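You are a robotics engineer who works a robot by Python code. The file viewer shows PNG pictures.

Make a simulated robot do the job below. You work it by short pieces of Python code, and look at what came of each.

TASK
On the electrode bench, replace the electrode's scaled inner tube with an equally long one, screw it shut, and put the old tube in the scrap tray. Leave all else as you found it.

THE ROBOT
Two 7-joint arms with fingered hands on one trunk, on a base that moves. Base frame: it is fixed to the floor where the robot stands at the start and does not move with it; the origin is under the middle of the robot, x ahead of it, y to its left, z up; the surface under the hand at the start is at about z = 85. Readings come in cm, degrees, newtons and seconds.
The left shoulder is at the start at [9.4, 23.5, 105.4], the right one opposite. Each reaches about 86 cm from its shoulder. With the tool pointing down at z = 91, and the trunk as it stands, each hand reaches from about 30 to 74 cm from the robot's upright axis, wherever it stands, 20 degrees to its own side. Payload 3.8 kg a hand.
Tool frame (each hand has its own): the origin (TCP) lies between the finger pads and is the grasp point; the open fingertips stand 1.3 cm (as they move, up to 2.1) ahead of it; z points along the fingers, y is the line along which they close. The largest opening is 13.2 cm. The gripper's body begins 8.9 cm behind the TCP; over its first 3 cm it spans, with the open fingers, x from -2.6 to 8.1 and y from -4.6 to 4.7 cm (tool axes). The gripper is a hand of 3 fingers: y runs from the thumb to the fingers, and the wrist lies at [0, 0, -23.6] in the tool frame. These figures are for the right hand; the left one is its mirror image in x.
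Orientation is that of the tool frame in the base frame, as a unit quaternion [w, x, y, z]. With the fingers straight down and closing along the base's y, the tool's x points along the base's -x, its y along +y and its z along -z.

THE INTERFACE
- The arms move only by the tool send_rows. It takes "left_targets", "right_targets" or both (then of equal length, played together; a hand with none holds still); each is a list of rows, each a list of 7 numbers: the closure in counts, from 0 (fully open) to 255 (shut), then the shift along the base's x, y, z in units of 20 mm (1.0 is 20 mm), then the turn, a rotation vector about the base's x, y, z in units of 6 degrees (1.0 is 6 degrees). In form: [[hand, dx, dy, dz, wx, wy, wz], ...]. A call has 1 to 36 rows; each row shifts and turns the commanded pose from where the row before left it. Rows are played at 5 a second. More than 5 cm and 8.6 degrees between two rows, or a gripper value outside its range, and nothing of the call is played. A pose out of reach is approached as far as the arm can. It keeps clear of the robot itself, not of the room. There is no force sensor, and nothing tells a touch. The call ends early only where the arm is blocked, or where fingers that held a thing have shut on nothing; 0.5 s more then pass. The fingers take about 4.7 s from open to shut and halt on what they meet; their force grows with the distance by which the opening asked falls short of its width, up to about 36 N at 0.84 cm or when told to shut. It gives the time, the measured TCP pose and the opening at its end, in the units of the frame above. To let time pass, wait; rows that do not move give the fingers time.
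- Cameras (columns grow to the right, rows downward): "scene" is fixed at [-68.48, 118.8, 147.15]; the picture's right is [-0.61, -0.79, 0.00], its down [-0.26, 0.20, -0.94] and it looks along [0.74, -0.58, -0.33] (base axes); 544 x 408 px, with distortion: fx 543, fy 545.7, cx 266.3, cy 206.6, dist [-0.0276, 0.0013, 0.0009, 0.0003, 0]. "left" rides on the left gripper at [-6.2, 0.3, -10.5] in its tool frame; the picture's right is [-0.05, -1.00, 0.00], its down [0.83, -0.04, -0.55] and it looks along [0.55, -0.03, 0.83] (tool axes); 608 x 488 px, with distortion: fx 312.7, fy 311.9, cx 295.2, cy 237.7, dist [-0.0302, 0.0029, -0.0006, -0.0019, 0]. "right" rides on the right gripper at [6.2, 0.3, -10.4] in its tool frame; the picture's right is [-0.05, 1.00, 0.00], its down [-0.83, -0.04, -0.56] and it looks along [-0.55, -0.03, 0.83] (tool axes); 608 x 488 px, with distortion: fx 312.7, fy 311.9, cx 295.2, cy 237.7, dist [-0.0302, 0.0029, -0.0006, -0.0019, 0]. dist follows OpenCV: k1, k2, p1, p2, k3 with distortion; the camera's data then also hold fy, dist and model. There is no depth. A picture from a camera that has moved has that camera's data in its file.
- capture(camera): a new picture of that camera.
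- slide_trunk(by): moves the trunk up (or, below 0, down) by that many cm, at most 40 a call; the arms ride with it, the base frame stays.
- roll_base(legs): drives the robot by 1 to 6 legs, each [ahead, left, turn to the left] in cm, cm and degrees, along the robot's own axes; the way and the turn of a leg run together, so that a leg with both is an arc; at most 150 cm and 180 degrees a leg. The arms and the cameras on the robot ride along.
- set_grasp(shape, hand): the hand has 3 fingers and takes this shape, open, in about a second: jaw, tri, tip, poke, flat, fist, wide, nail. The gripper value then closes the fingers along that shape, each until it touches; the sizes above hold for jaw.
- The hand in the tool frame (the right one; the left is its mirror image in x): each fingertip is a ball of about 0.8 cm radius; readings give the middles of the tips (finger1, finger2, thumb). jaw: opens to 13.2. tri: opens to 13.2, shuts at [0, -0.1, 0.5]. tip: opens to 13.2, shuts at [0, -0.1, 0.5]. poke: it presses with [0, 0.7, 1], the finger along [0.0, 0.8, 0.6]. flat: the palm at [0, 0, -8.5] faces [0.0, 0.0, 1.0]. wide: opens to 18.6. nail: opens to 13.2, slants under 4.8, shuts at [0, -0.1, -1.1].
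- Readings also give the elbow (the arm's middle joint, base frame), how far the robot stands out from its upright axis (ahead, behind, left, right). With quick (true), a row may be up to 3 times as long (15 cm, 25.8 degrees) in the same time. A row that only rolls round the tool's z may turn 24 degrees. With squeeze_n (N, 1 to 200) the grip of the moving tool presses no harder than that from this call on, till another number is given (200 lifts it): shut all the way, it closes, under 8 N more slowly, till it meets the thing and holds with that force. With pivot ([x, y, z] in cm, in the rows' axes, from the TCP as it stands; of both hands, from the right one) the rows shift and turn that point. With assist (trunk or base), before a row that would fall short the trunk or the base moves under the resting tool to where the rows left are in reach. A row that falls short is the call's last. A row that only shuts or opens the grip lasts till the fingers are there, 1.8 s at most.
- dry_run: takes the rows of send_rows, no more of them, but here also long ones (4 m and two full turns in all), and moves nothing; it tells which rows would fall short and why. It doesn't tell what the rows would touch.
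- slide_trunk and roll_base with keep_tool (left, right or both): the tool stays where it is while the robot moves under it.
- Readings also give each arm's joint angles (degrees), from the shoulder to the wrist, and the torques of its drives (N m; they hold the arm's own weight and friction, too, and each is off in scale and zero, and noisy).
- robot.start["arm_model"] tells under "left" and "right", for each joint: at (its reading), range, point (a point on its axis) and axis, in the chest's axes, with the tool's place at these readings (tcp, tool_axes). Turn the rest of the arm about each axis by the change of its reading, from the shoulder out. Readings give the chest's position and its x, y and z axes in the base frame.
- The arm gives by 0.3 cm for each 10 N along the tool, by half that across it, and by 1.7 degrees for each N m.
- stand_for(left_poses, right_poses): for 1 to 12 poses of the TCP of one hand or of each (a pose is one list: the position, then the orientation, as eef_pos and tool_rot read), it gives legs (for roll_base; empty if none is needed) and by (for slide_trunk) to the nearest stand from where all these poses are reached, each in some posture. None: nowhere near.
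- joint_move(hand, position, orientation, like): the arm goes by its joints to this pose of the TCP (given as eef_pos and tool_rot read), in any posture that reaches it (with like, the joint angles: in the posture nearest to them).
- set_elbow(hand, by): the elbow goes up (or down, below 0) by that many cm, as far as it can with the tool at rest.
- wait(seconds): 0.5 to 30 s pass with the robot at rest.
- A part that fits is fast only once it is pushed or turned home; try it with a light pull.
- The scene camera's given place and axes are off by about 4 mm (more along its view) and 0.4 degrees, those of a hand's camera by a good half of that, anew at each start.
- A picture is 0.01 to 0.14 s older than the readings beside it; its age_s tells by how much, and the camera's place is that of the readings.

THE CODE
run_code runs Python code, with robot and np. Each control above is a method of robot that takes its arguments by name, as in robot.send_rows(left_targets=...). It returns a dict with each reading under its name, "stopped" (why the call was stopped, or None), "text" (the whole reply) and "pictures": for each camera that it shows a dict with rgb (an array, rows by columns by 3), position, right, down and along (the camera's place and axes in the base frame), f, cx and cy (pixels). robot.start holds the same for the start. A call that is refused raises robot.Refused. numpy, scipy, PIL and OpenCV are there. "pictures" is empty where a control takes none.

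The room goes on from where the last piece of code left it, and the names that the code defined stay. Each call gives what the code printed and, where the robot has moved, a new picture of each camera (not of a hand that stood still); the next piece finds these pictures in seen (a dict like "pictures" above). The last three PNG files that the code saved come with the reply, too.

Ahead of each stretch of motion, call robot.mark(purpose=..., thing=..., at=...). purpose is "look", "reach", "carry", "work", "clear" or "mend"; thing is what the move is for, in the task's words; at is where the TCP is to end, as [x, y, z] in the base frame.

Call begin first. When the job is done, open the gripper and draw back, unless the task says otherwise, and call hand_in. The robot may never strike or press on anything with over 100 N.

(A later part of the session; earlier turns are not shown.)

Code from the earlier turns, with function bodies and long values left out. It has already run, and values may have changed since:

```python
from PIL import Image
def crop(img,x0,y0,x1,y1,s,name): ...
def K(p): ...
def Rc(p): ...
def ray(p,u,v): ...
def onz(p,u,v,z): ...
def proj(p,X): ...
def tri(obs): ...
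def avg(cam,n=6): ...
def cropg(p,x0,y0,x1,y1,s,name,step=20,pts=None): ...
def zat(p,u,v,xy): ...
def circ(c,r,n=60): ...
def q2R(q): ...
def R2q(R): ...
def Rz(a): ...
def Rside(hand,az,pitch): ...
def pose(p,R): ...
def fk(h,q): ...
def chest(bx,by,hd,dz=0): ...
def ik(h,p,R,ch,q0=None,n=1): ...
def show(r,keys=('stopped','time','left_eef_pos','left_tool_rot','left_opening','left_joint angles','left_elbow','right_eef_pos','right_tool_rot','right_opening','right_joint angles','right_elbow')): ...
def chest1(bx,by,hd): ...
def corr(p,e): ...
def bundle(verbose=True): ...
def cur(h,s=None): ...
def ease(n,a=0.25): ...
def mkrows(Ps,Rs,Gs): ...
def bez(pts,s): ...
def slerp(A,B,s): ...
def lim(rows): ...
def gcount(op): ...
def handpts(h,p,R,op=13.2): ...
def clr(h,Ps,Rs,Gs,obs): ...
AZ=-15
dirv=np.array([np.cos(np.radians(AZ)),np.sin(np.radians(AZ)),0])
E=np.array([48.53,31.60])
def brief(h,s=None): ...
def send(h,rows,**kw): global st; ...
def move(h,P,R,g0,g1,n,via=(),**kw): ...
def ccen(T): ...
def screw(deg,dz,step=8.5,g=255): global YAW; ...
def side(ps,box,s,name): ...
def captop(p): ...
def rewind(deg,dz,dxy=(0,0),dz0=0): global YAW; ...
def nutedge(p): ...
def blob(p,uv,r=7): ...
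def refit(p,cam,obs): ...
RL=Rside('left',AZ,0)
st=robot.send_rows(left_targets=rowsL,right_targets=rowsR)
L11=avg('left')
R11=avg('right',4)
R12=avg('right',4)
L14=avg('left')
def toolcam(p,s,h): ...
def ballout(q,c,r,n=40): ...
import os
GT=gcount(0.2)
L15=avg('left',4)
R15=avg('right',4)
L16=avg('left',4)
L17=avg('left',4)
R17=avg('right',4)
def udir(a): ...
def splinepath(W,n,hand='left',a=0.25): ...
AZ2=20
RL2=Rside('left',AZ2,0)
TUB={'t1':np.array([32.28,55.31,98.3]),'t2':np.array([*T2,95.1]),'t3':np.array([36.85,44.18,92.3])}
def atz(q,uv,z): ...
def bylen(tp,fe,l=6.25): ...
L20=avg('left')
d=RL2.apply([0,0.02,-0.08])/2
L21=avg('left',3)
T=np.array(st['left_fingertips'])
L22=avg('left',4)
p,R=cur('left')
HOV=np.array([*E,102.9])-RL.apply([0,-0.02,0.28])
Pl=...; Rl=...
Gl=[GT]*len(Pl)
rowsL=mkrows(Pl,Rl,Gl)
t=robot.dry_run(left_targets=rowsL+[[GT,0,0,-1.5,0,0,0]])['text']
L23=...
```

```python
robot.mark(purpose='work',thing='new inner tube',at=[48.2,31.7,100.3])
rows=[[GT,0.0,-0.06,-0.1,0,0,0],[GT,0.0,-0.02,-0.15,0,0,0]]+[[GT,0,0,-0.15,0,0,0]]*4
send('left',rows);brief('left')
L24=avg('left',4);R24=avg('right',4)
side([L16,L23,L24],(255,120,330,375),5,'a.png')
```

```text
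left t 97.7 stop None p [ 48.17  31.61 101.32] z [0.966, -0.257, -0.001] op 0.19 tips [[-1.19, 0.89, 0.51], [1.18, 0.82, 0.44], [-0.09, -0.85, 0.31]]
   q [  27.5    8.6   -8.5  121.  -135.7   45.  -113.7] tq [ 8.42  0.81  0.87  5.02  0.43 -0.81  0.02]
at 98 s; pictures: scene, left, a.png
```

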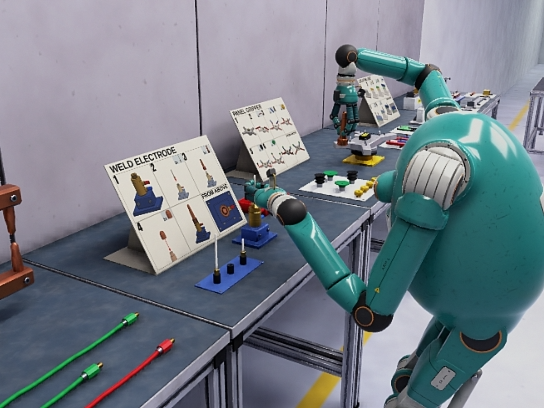

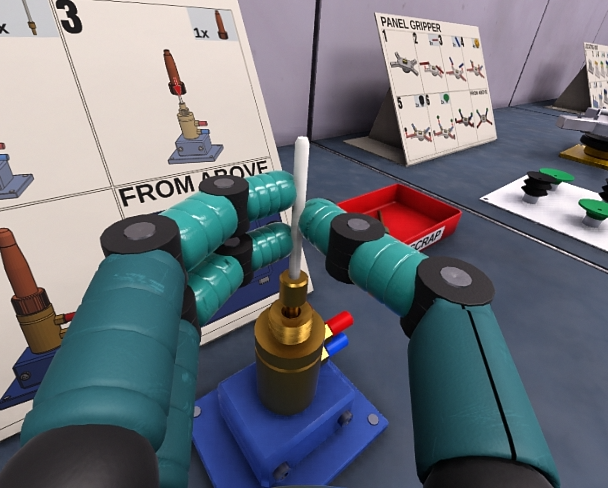

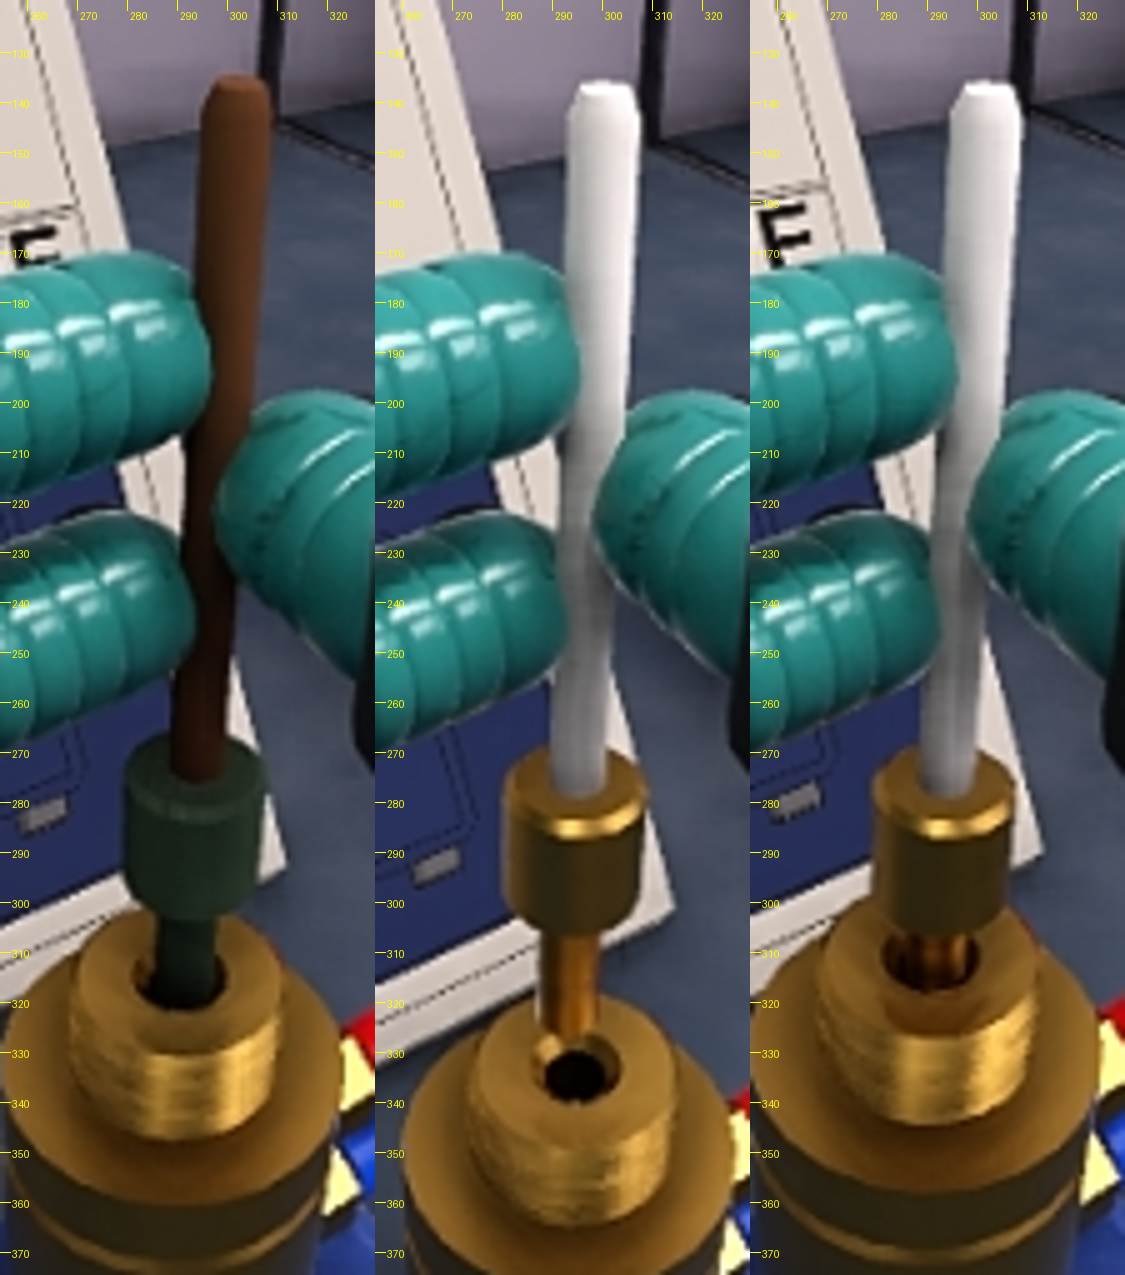

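```python
send('left',[[GT,-0.01,0,-0.15,0,0,0]]*3+[[GT,0,0,-0.11,0,0,0]]*2);brief('left')
L25=avg('left',4);R25=avg('right',6);ST25=st
side([L15,L24,L25],(255,120,330,375),5,'a.png');side([R15,R25],(320,375,365,470),10,'b.png')
```

```text
left t 99.0 stop None p [ 48.1   31.65 100.39] z [0.966, -0.257, 0.008] op 0.1 tips [[-1.14, 0.77, 0.52], [1.18, 0.82, 0.44], [-0.03, -0.8, 0.43]]
   q [  26.2    8.5   -8.9  120.  -134.2   42.9 -116.1] tq [ 4.42  2.06 -0.27  1.65  0.01  0.9  -0.02]
at 99 s; pictures: scene, left, a.png, b.png
```

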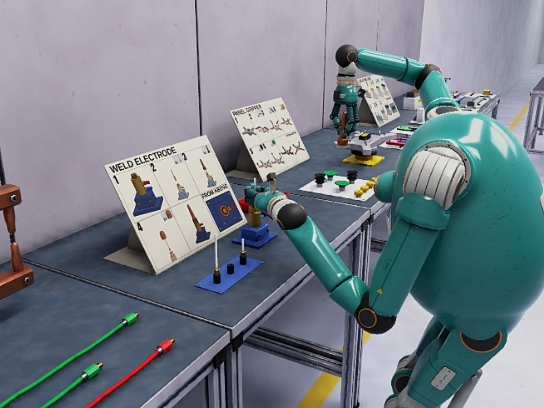

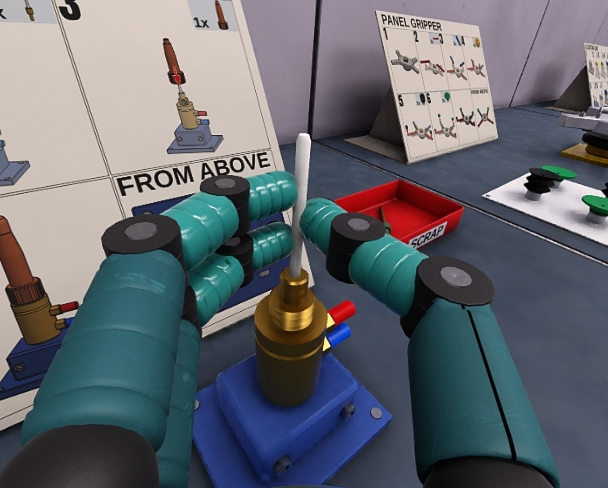

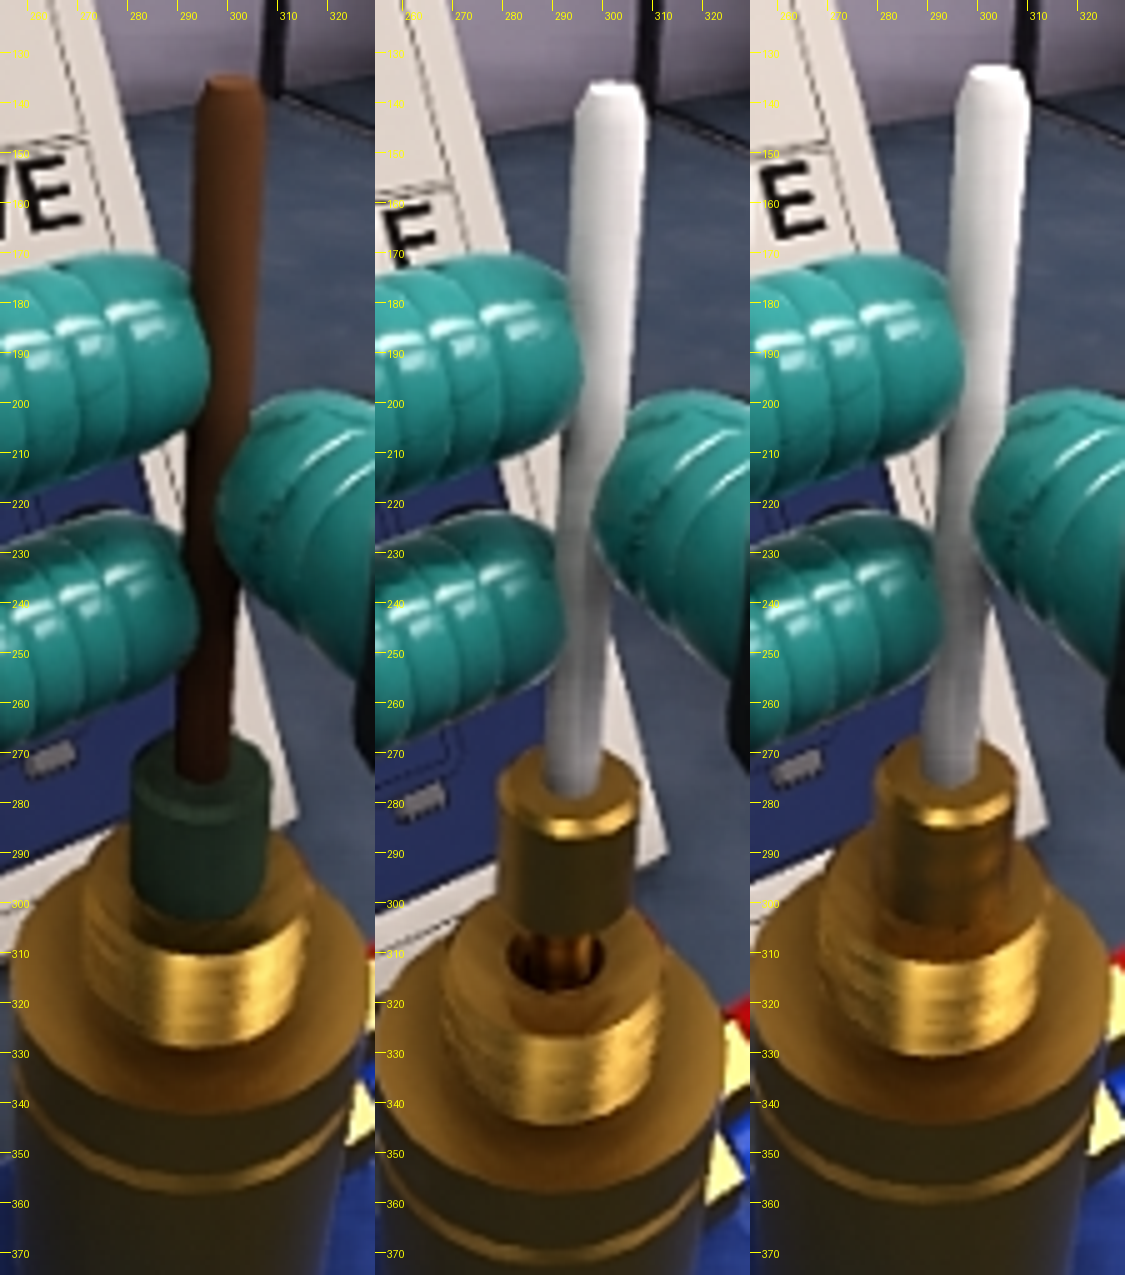

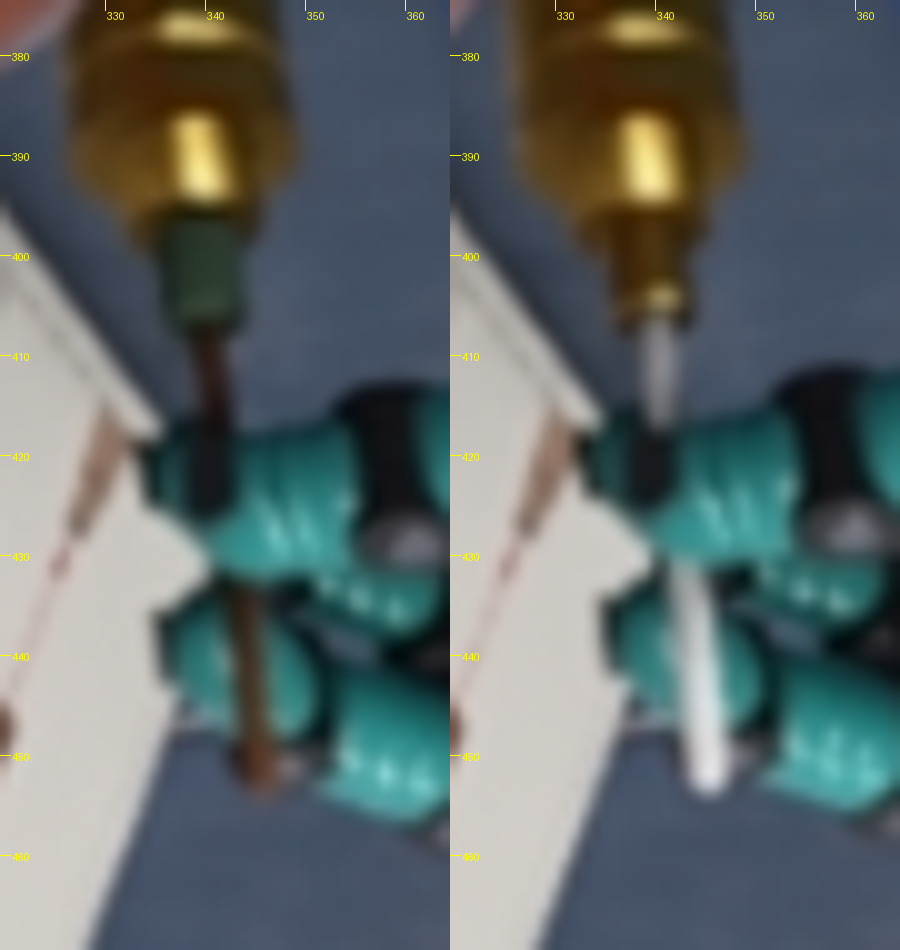

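```python
send('left',[[GT,0,0,0.15,0,0,0],[GT,0,0,0.10,0,0,0]]);brief('left')
L26=avg('left',4);R26=avg('right',6)
side([L15,L25,L26],(265,255,325,345),8,'a.png')
```

```text
left t 99.6 stop None p [ 48.18  31.69 100.42] z [0.966, -0.258, -0.001] op 0.1 tips [[-1.14, 0.77, 0.52], [1.18, 0.82, 0.44], [-0.03, -0.8, 0.43]]
   q [  26.5    8.6   -8.7  120.3 -134.6   43.8 -115.5] tq [ 7.59  0.62  0.98  3.97  0.13 -0.12  0.06]
at 100 s; pictures: scene, left, a.png
```

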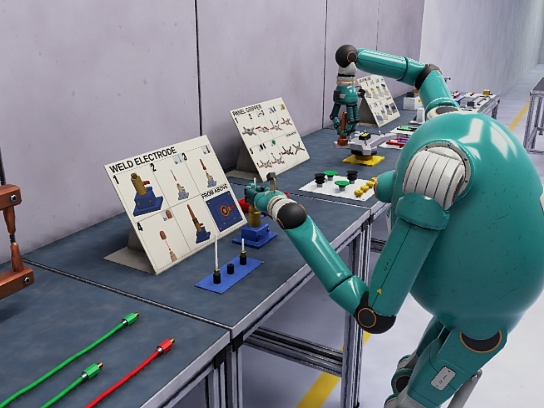

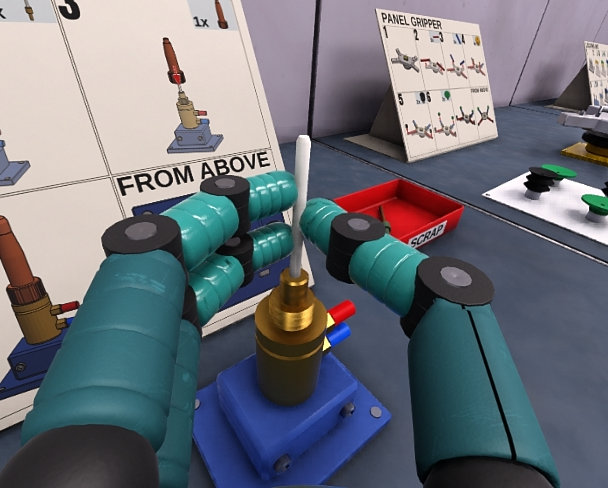

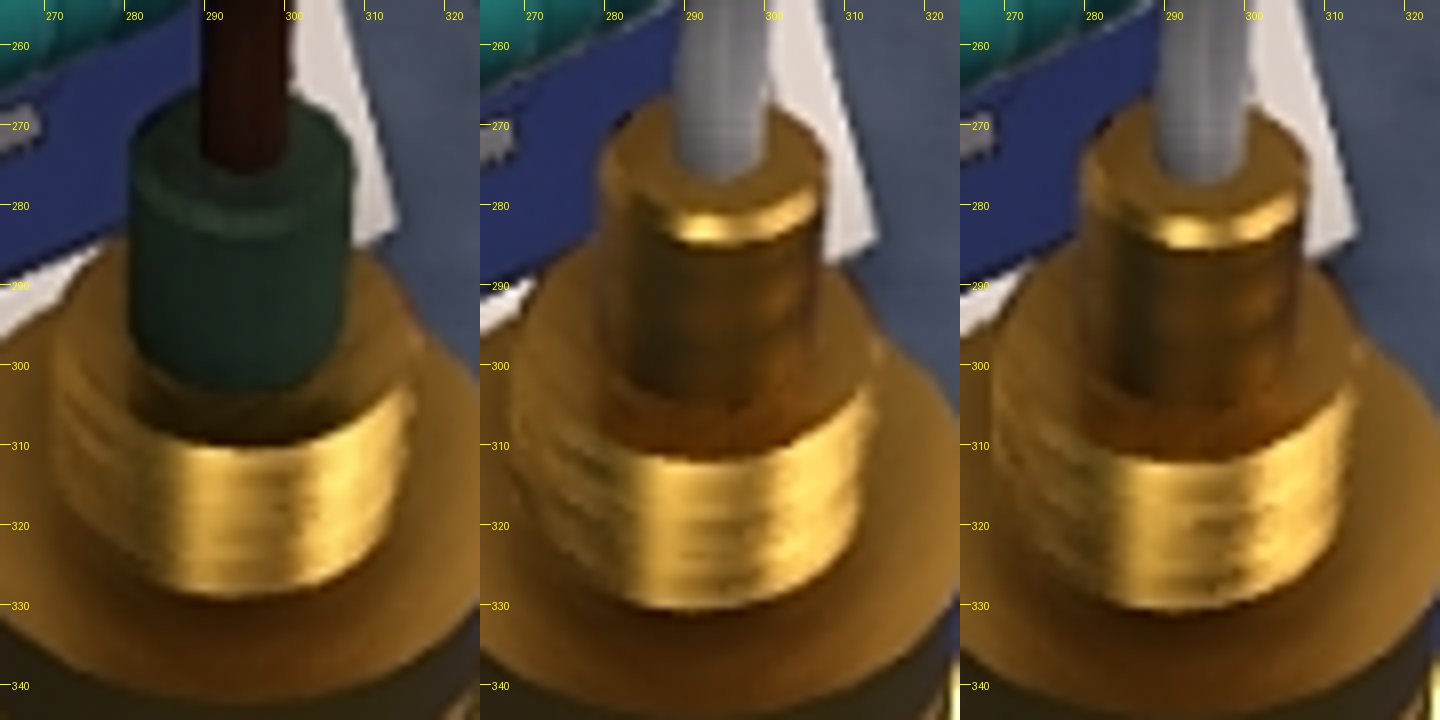

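```python
send('left',[[GT,0,0,0.15,0,0,0]]);brief('left')
L27=avg('left',4)
side([L15,L26,L27],(265,255,325,345),8,'a.png')
```

```text
left t 100.3 stop None p [ 48.18  31.71 100.71] z [0.967, -0.257, -0.002] op 0.1 tips [[-1.14, 0.77, 0.52], [1.18, 0.82, 0.44], [-0.04, -0.84, 0.33]]
   q [  26.9    8.5   -8.5  120.5 -134.9   44.4 -114.9] tq [ 9.   -0.05  1.25  5.23  0.31 -0.73  0.03]
at 100 s; pictures: scene, left, a.png
```

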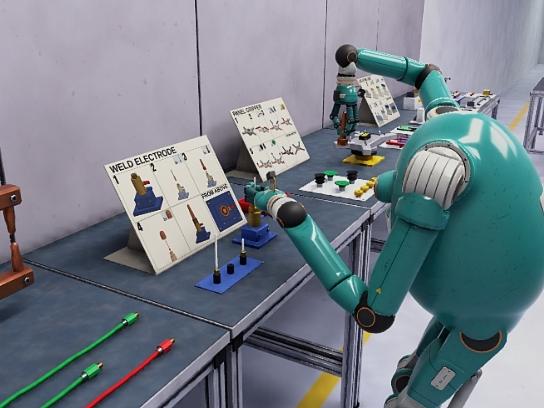

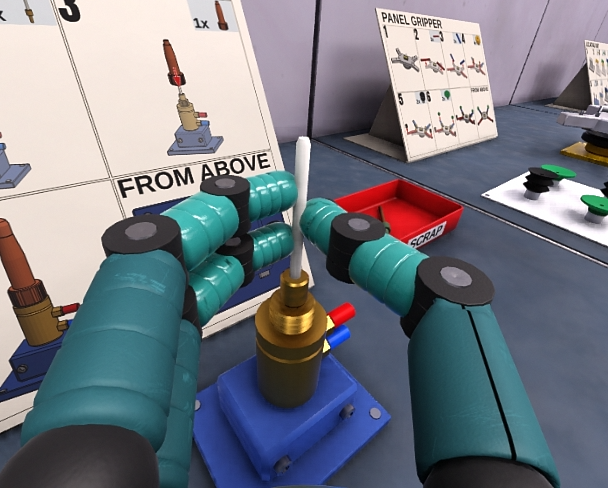

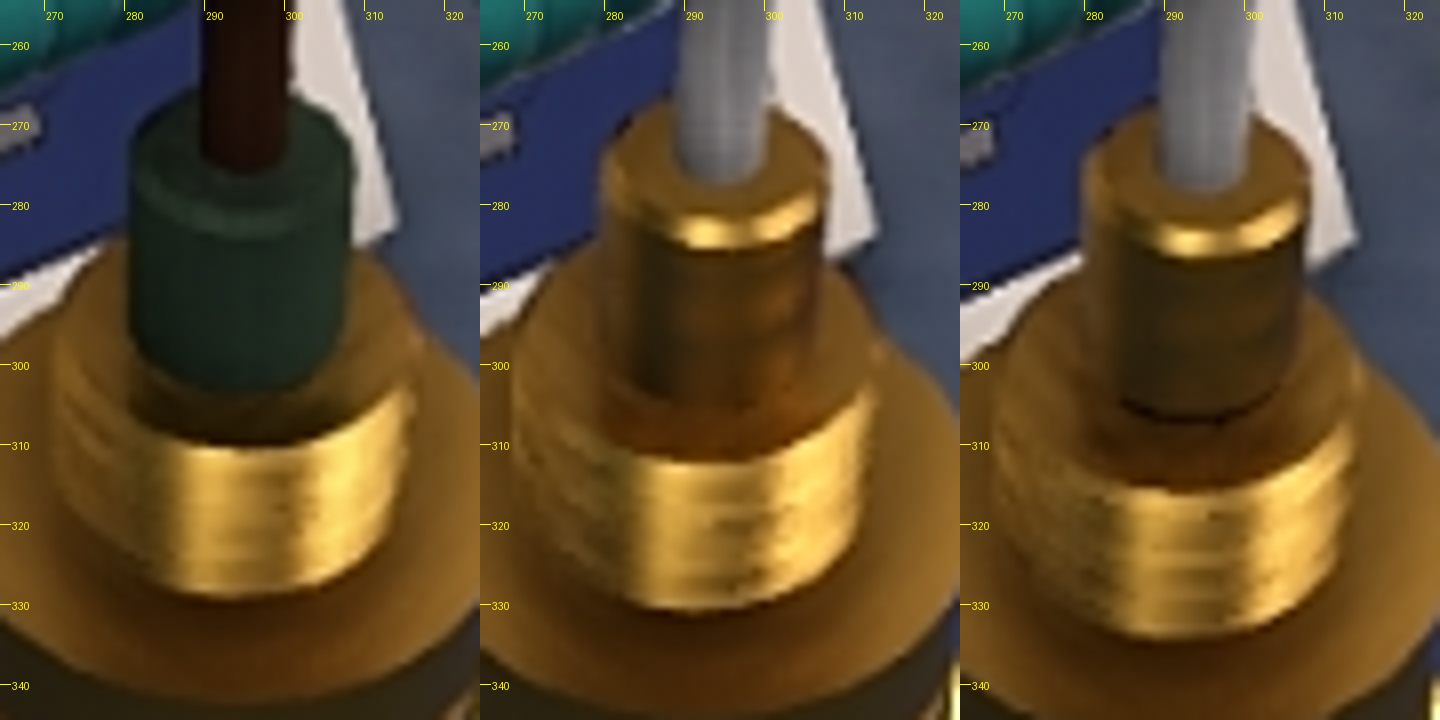

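```python
send('left',[[GT,0,0,-0.15,0,0,0]]*6+[[GT,0,0,0,0,0,0]]);brief('left')
L28=avg('left',4)
side([L15,L26,L28],(255,110,330,345),5,'a.png')
```

```text
left t 101.7 stop None p [48.34 31.56 99.58] z [0.966, -0.258, 0.008] op 0.01 tips [[-1.22, 0.58, 0.42], [1.17, 0.56, 0.5], [0.04, -0.53, 0.31]]
   q [  25.8    9.1   -9.7  118.6 -133.1   40.9 -117.4] tq [ 2.21  2.87  1.18  1.65 -0.24  1.44  0.04]
at 102 s; pictures: scene, left, a.png
```

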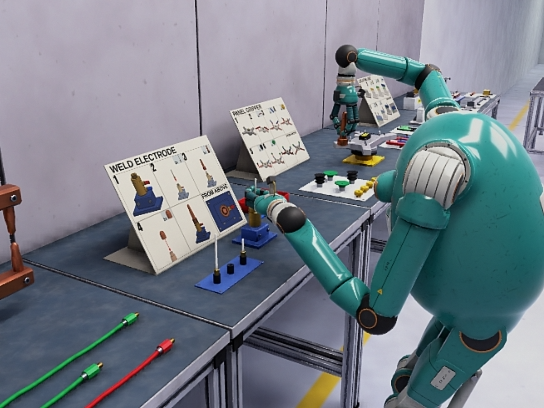

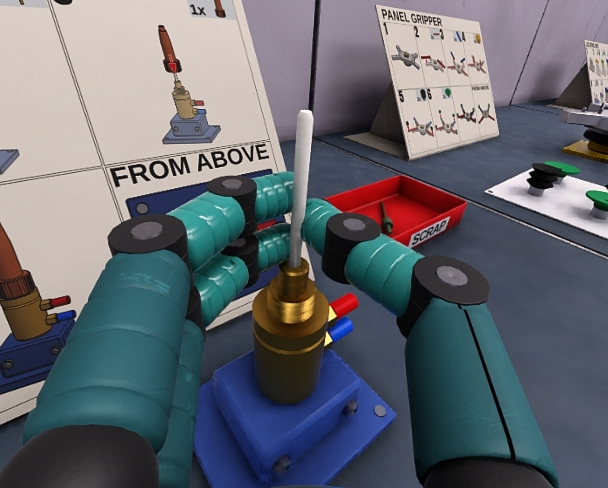

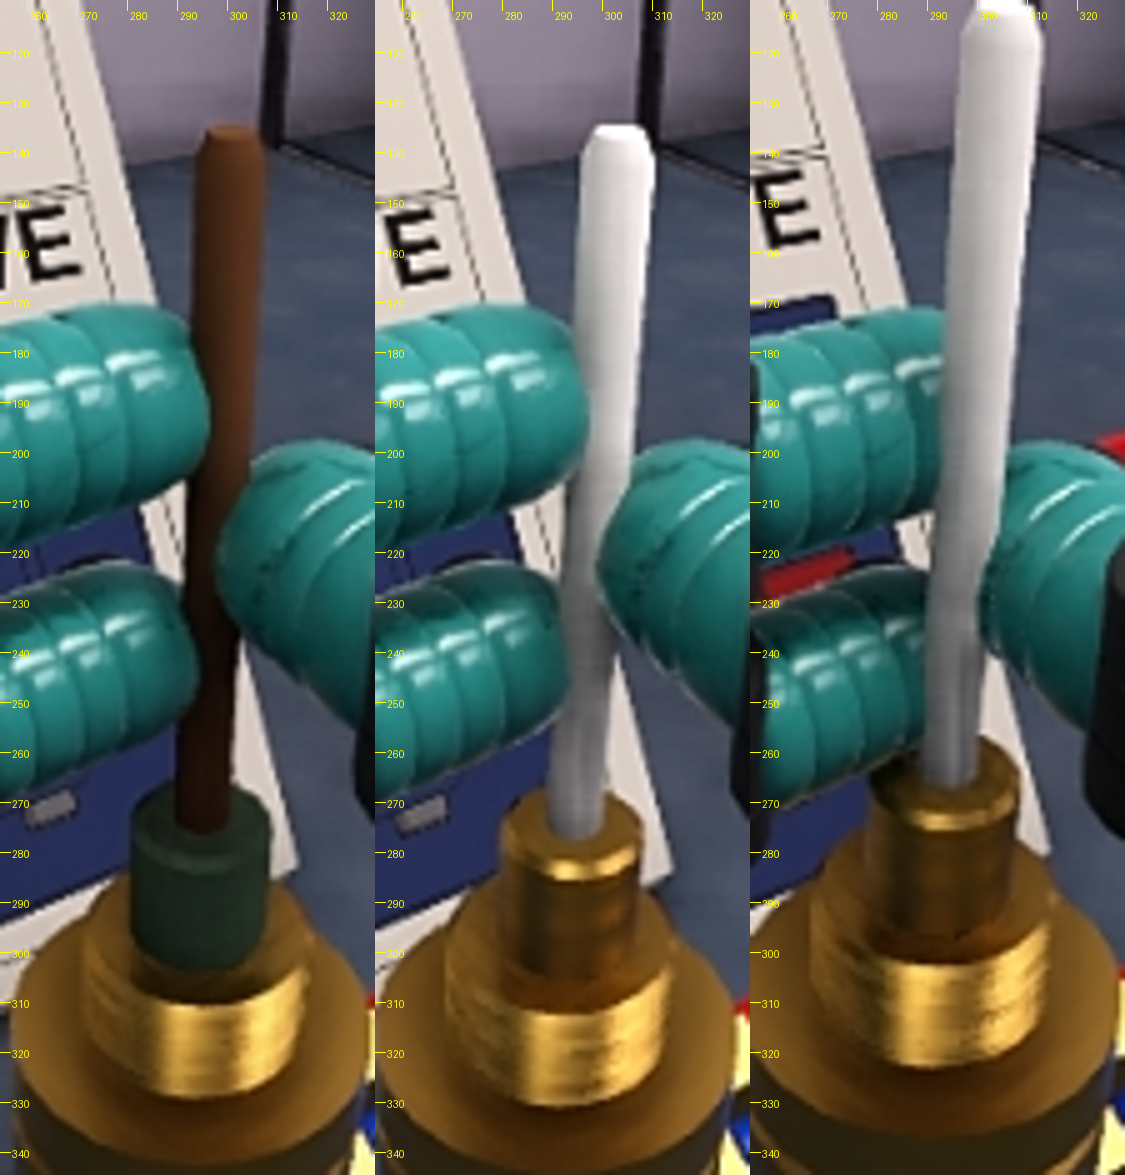

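```python
R28=avg('right',8)
side([R11,R12,R25,R26,R28],(325,375,357,465),10,'b.png')
for nm,Lx in (('old0',L11),('old1',L14),('new1',L26),('new2',L28)):
    cropg(Lx,262,250,322,335,6,nm+'.png',10)
Image.fromarray(np.hstack([np.array(Image.open(n+'.png')) for n in('old0','old1','new1','new2')])).save('a.png')
for n_ in('old0','old1','new1','new2'): os.remove(n_+'.png')
```

```text
at 102 s; pictures: b.png, a.png
```

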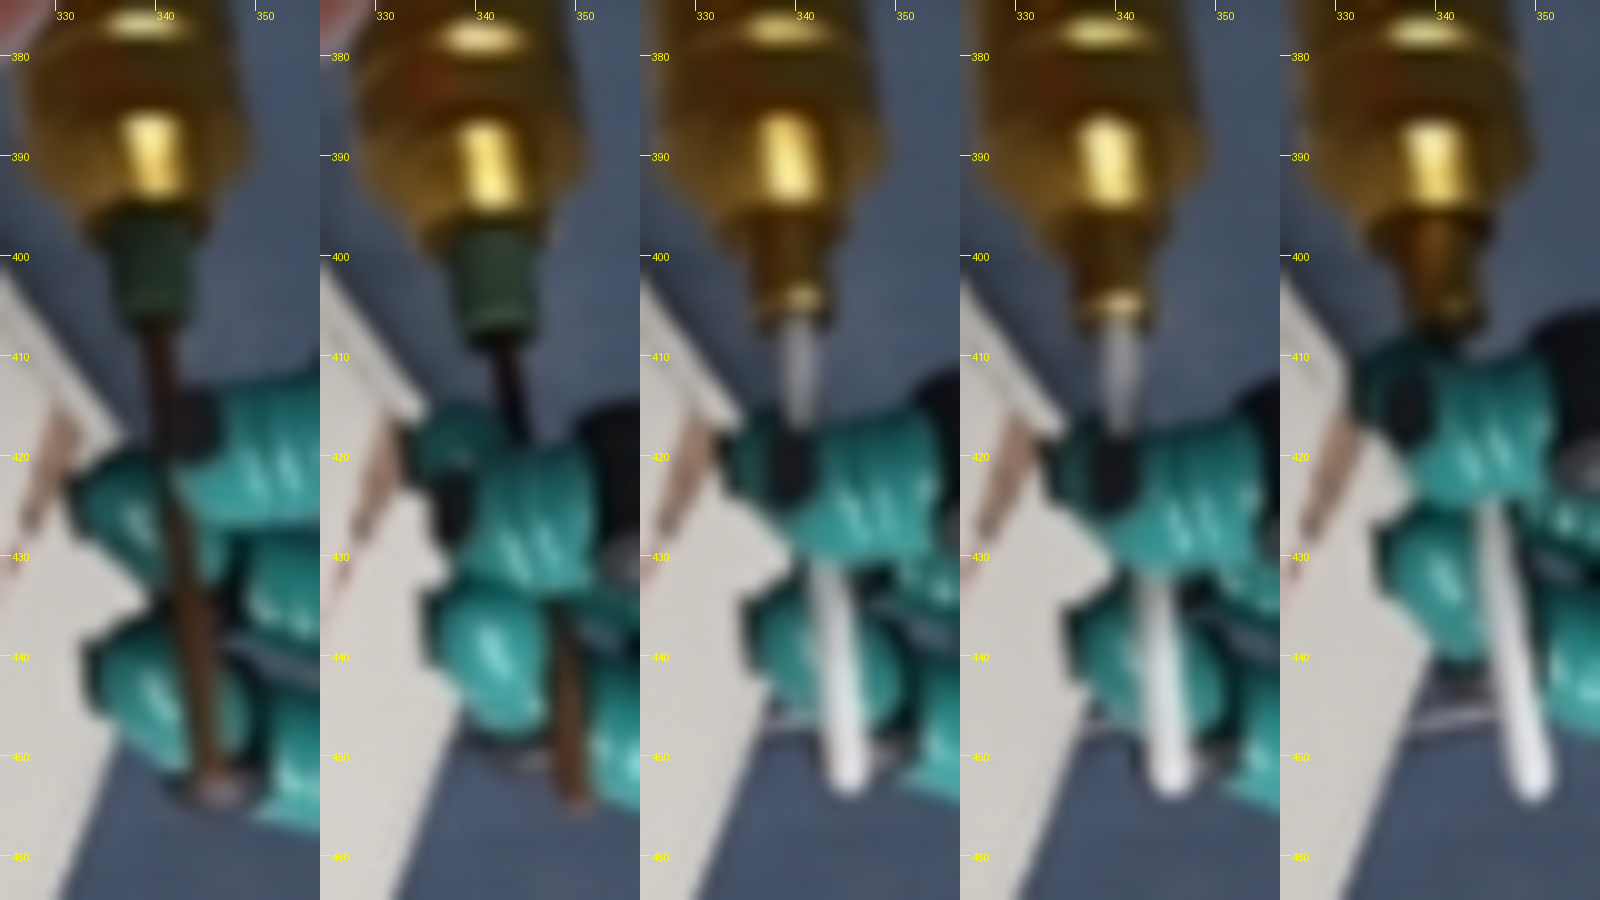

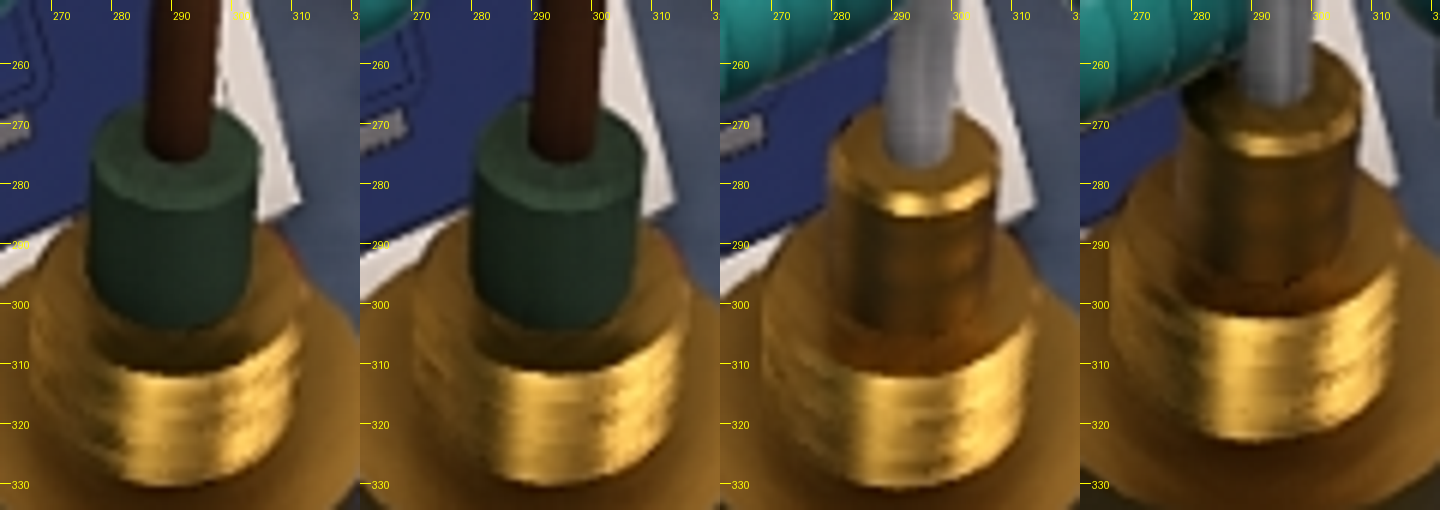

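```python
robot.mark(purpose='mend',thing='new inner tube',at=[48.0,31.7,100.45])
d=RL.apply([0,0,-0.2])/2;G16=gcount(1.6)
send('left',[[GT,0,0,0.3,0,0,0],[G16,0,0,0,0,0,0],[G16,float(d[0]),float(d[1]),0.25,0,0,0],[G16,0,0,0.2,0,0,0]]);brief('left')
L29=avg('left',4);R29=avg('right',6)
side([L11,L14,L17,L29],(262,120,322,345),5.5,'a.png')
```

```text
left t 103.7 stop None p [ 47.87  31.76 100.31] z [0.967, -0.254, -0.003] op 1.55 tips [[-1.21, 1.59, 0.46], [1.19, 1.57, 0.5], [0.0, -1.67, 0.56]]
   q [  26.3    9.    -8.9  120.5 -134.6   43.6 -115.1] tq [ 8.93  0.2   1.69  5.13  0.22 -0.74  0.02]
at 104 s; pictures: scene, left, a.png
```

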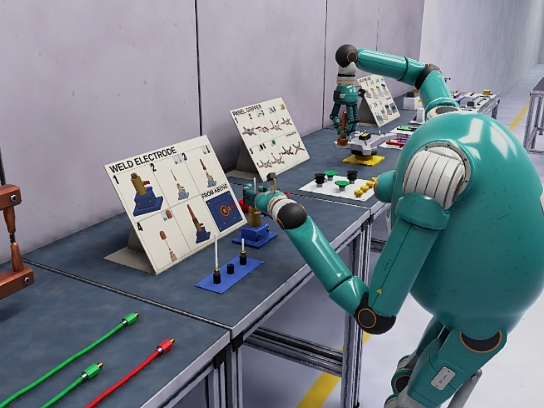

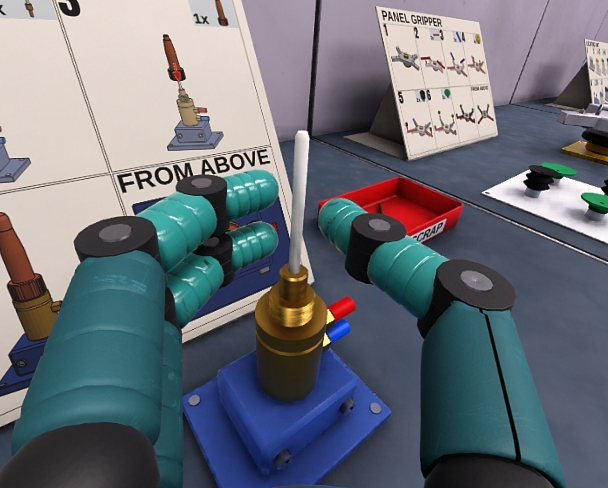

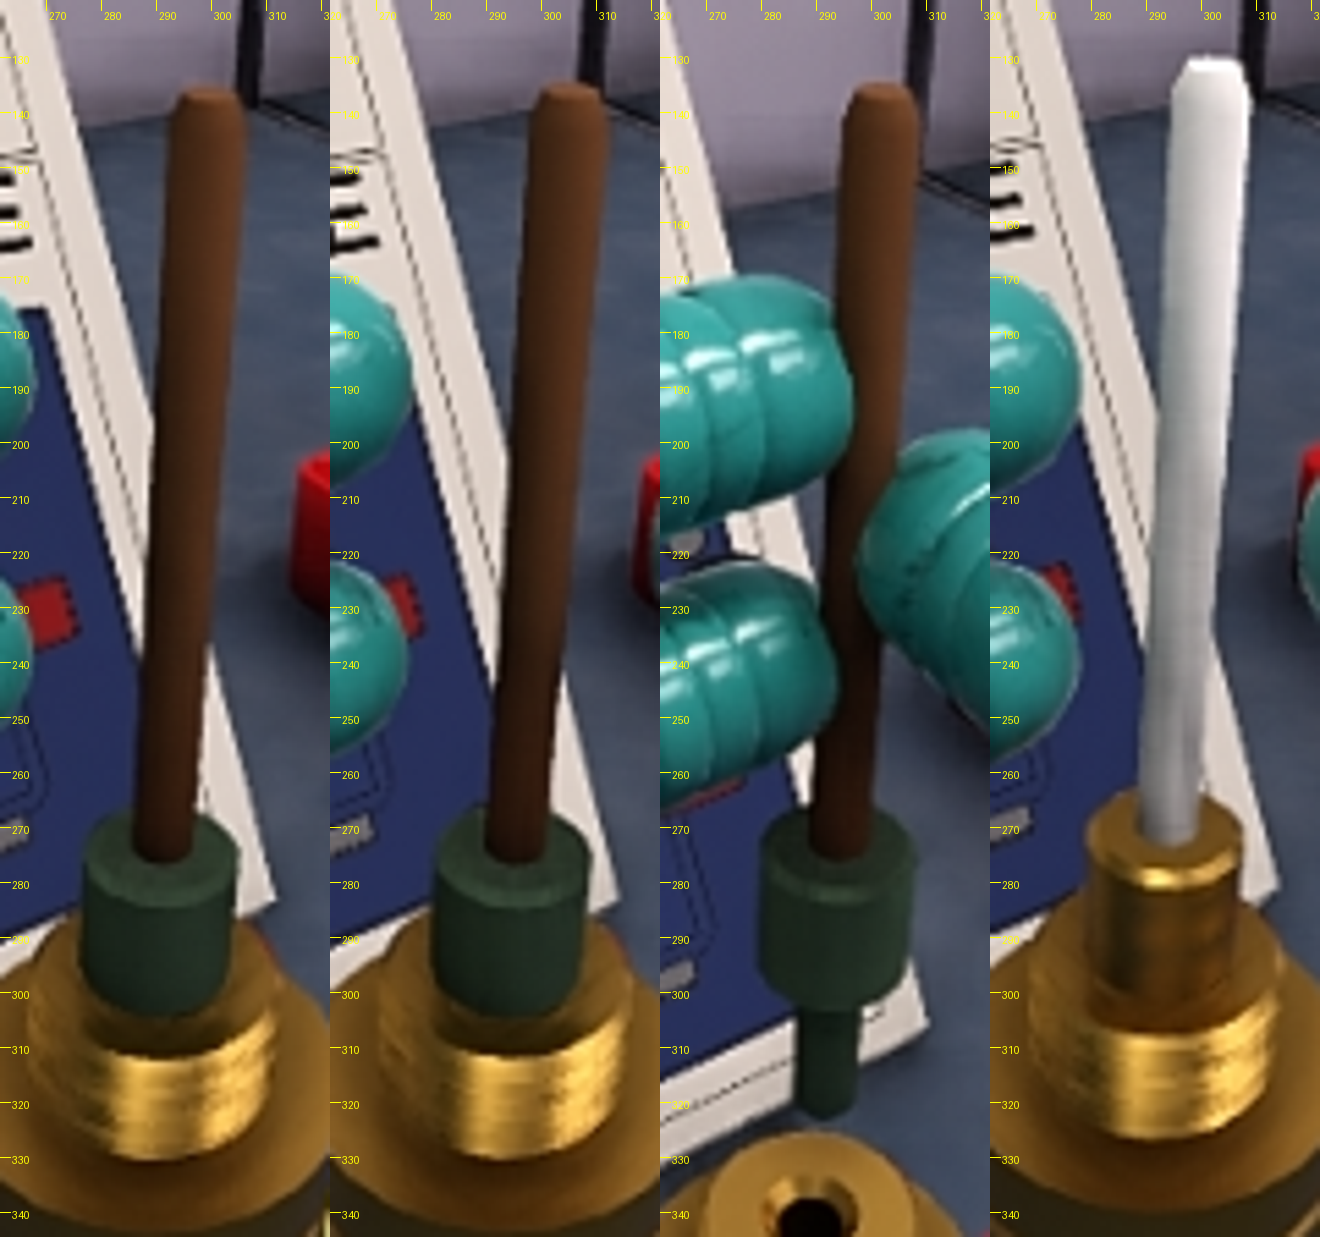

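```python
send('left',[[GT,0,0,0,0,0,0]]*4,squeeze_n=15);brief('left')
L30=avg('left',4);T=np.array(st['left_fingertips'])
if T[0,1]>0.6 and T[1,1]>0.6 and T[2,1]<-0.6:
    send('left',[[GT,0,0,float(k*1.3),0,0,0] for k in np.diff(ease(6,0.45))]);brief('left')
L31=avg('left',4);R31=avg('right',6)
side([L17,L30,L31],(262,120,322,365),5,'a.png');side([R17,R31],(320,375,365,488),8,'b.png')
```

```text
left t 105.7 stop None p [ 47.87  31.75 100.34] z [0.966, -0.258, -0.004] op 0.23 tips [[-1.19, 0.91, 0.37], [1.19, 0.99, 0.53], [0.05, -0.77, 0.32]]
   q [  26.3    9.    -8.9  120.5 -134.6   43.6 -115.1] tq [ 8.26  0.74  1.22  4.8   0.33 -0.68  0.03]
left t 107.2 stop None p [ 47.9   31.71 103.  ] z [0.967, -0.255, -0.002] op 0.23 tips [[-1.19, 0.91, 0.37], [1.18, 0.83, 0.52], [0.05, -0.77, 0.32]]
   q [  29.     7.8   -7.1  123.  -137.    48.5 -111.6] tq [ 8.98  0.2   1.2   4.83  0.27 -0.78  0.05]
at 107 s; pictures: scene, left, a.png, b.png
```

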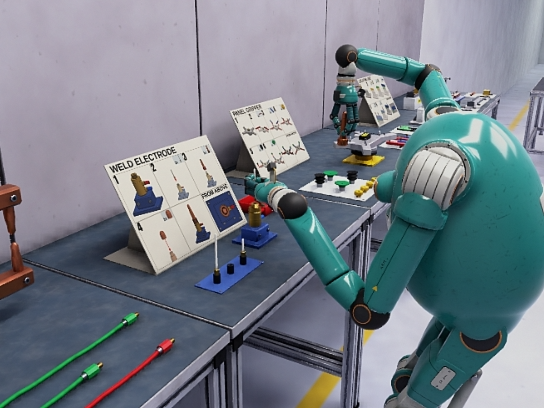

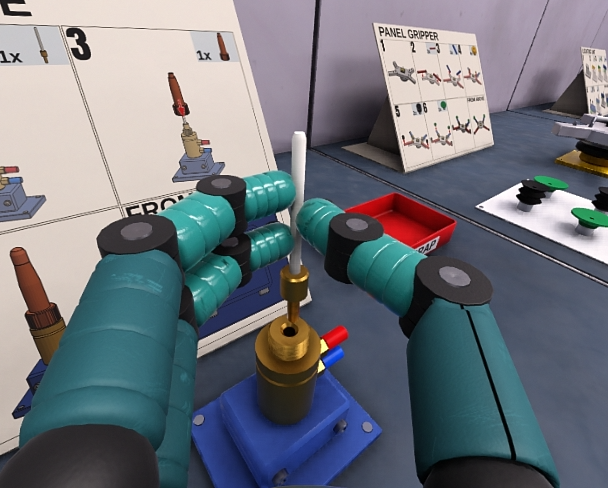

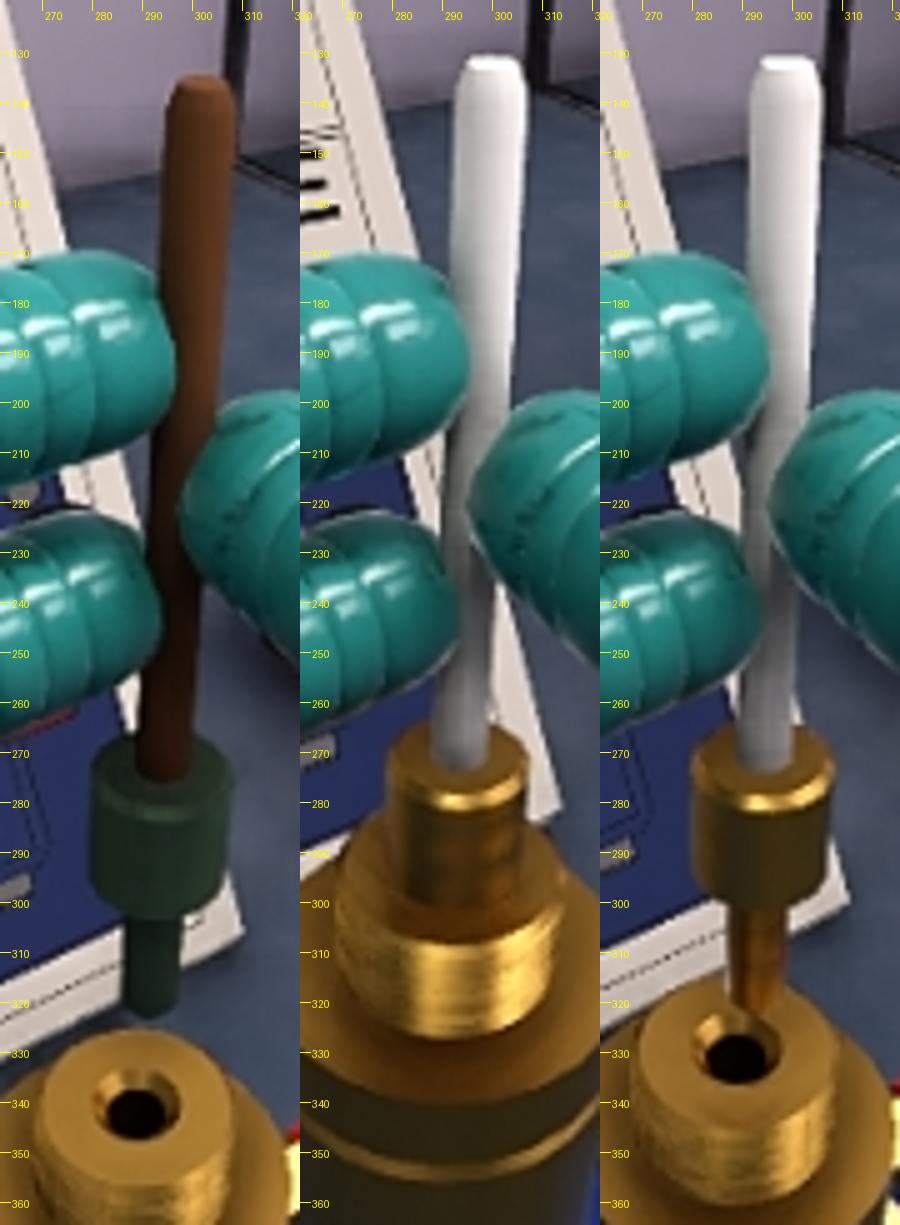

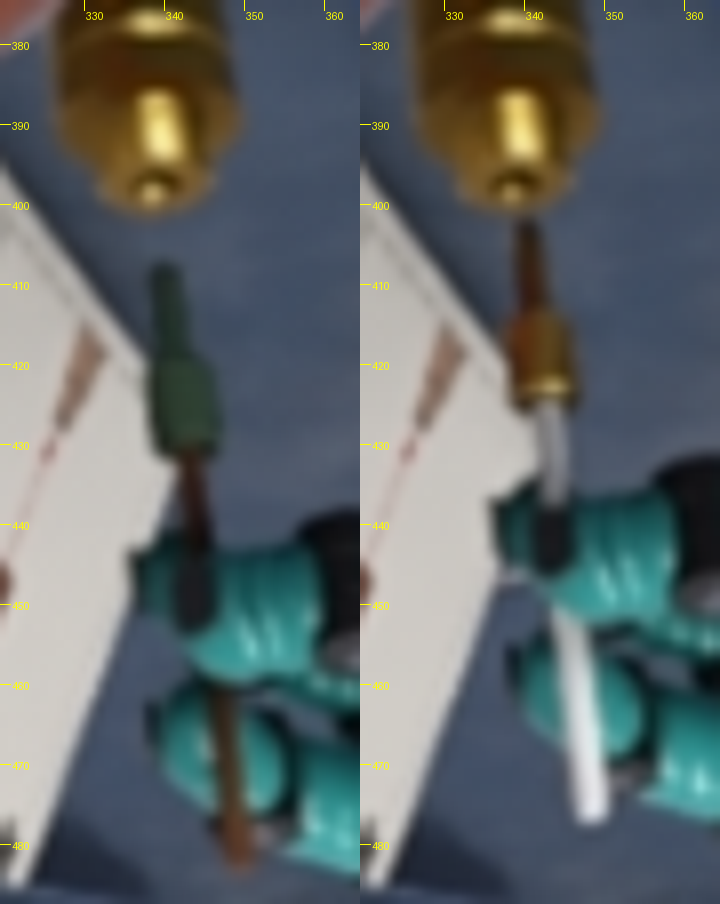

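```python
robot.mark(purpose='work',thing='new inner tube',at=[48.0,31.75,100.3])
w=dirv*1.3/6
send('left',[[GT,0.04,0.02,-0.15,float(w[0]),float(w[1]),0]]+[[GT,0,0,-0.15,0,0,0]]*7);brief('left')
L32=avg('left',3)
send('left',[[GT,0,0,-0.1,0,0,0]]*3);brief('left')
L33=avg('left',4)
side([L31,L32,L33],(262,120,322,365),5,'a.png')
```

```text
left t 109.1 stop None p [ 48.02  31.67 100.61] z [0.967, -0.255, -0.003] op 0.23 tips [[-1.19, 0.91, 0.37], [1.18, 0.83, 0.52], [0.05, -0.77, 0.32]]
   q [  26.7    9.2   -8.7  120.8 -135.    44.1 -115.5] tq [ 8.38  0.88  1.26  4.81  0.37 -0.92  0.  ]
left t 110.0 stop None p [ 48.02  31.79 100.36] z [0.967, -0.254, 0.003] op 0.23 tips [[-1.19, 0.91, 0.37], [1.18, 0.83, 0.52], [0.05, -0.77, 0.32]]
   q [  26.3    9.4   -9.1  120.3 -134.3   42.9 -116.2] tq [ 5.73  0.7   0.59  2.94 -0.03  0.09 -0.03]
at 110 s; pictures: scene, left, a.png
```

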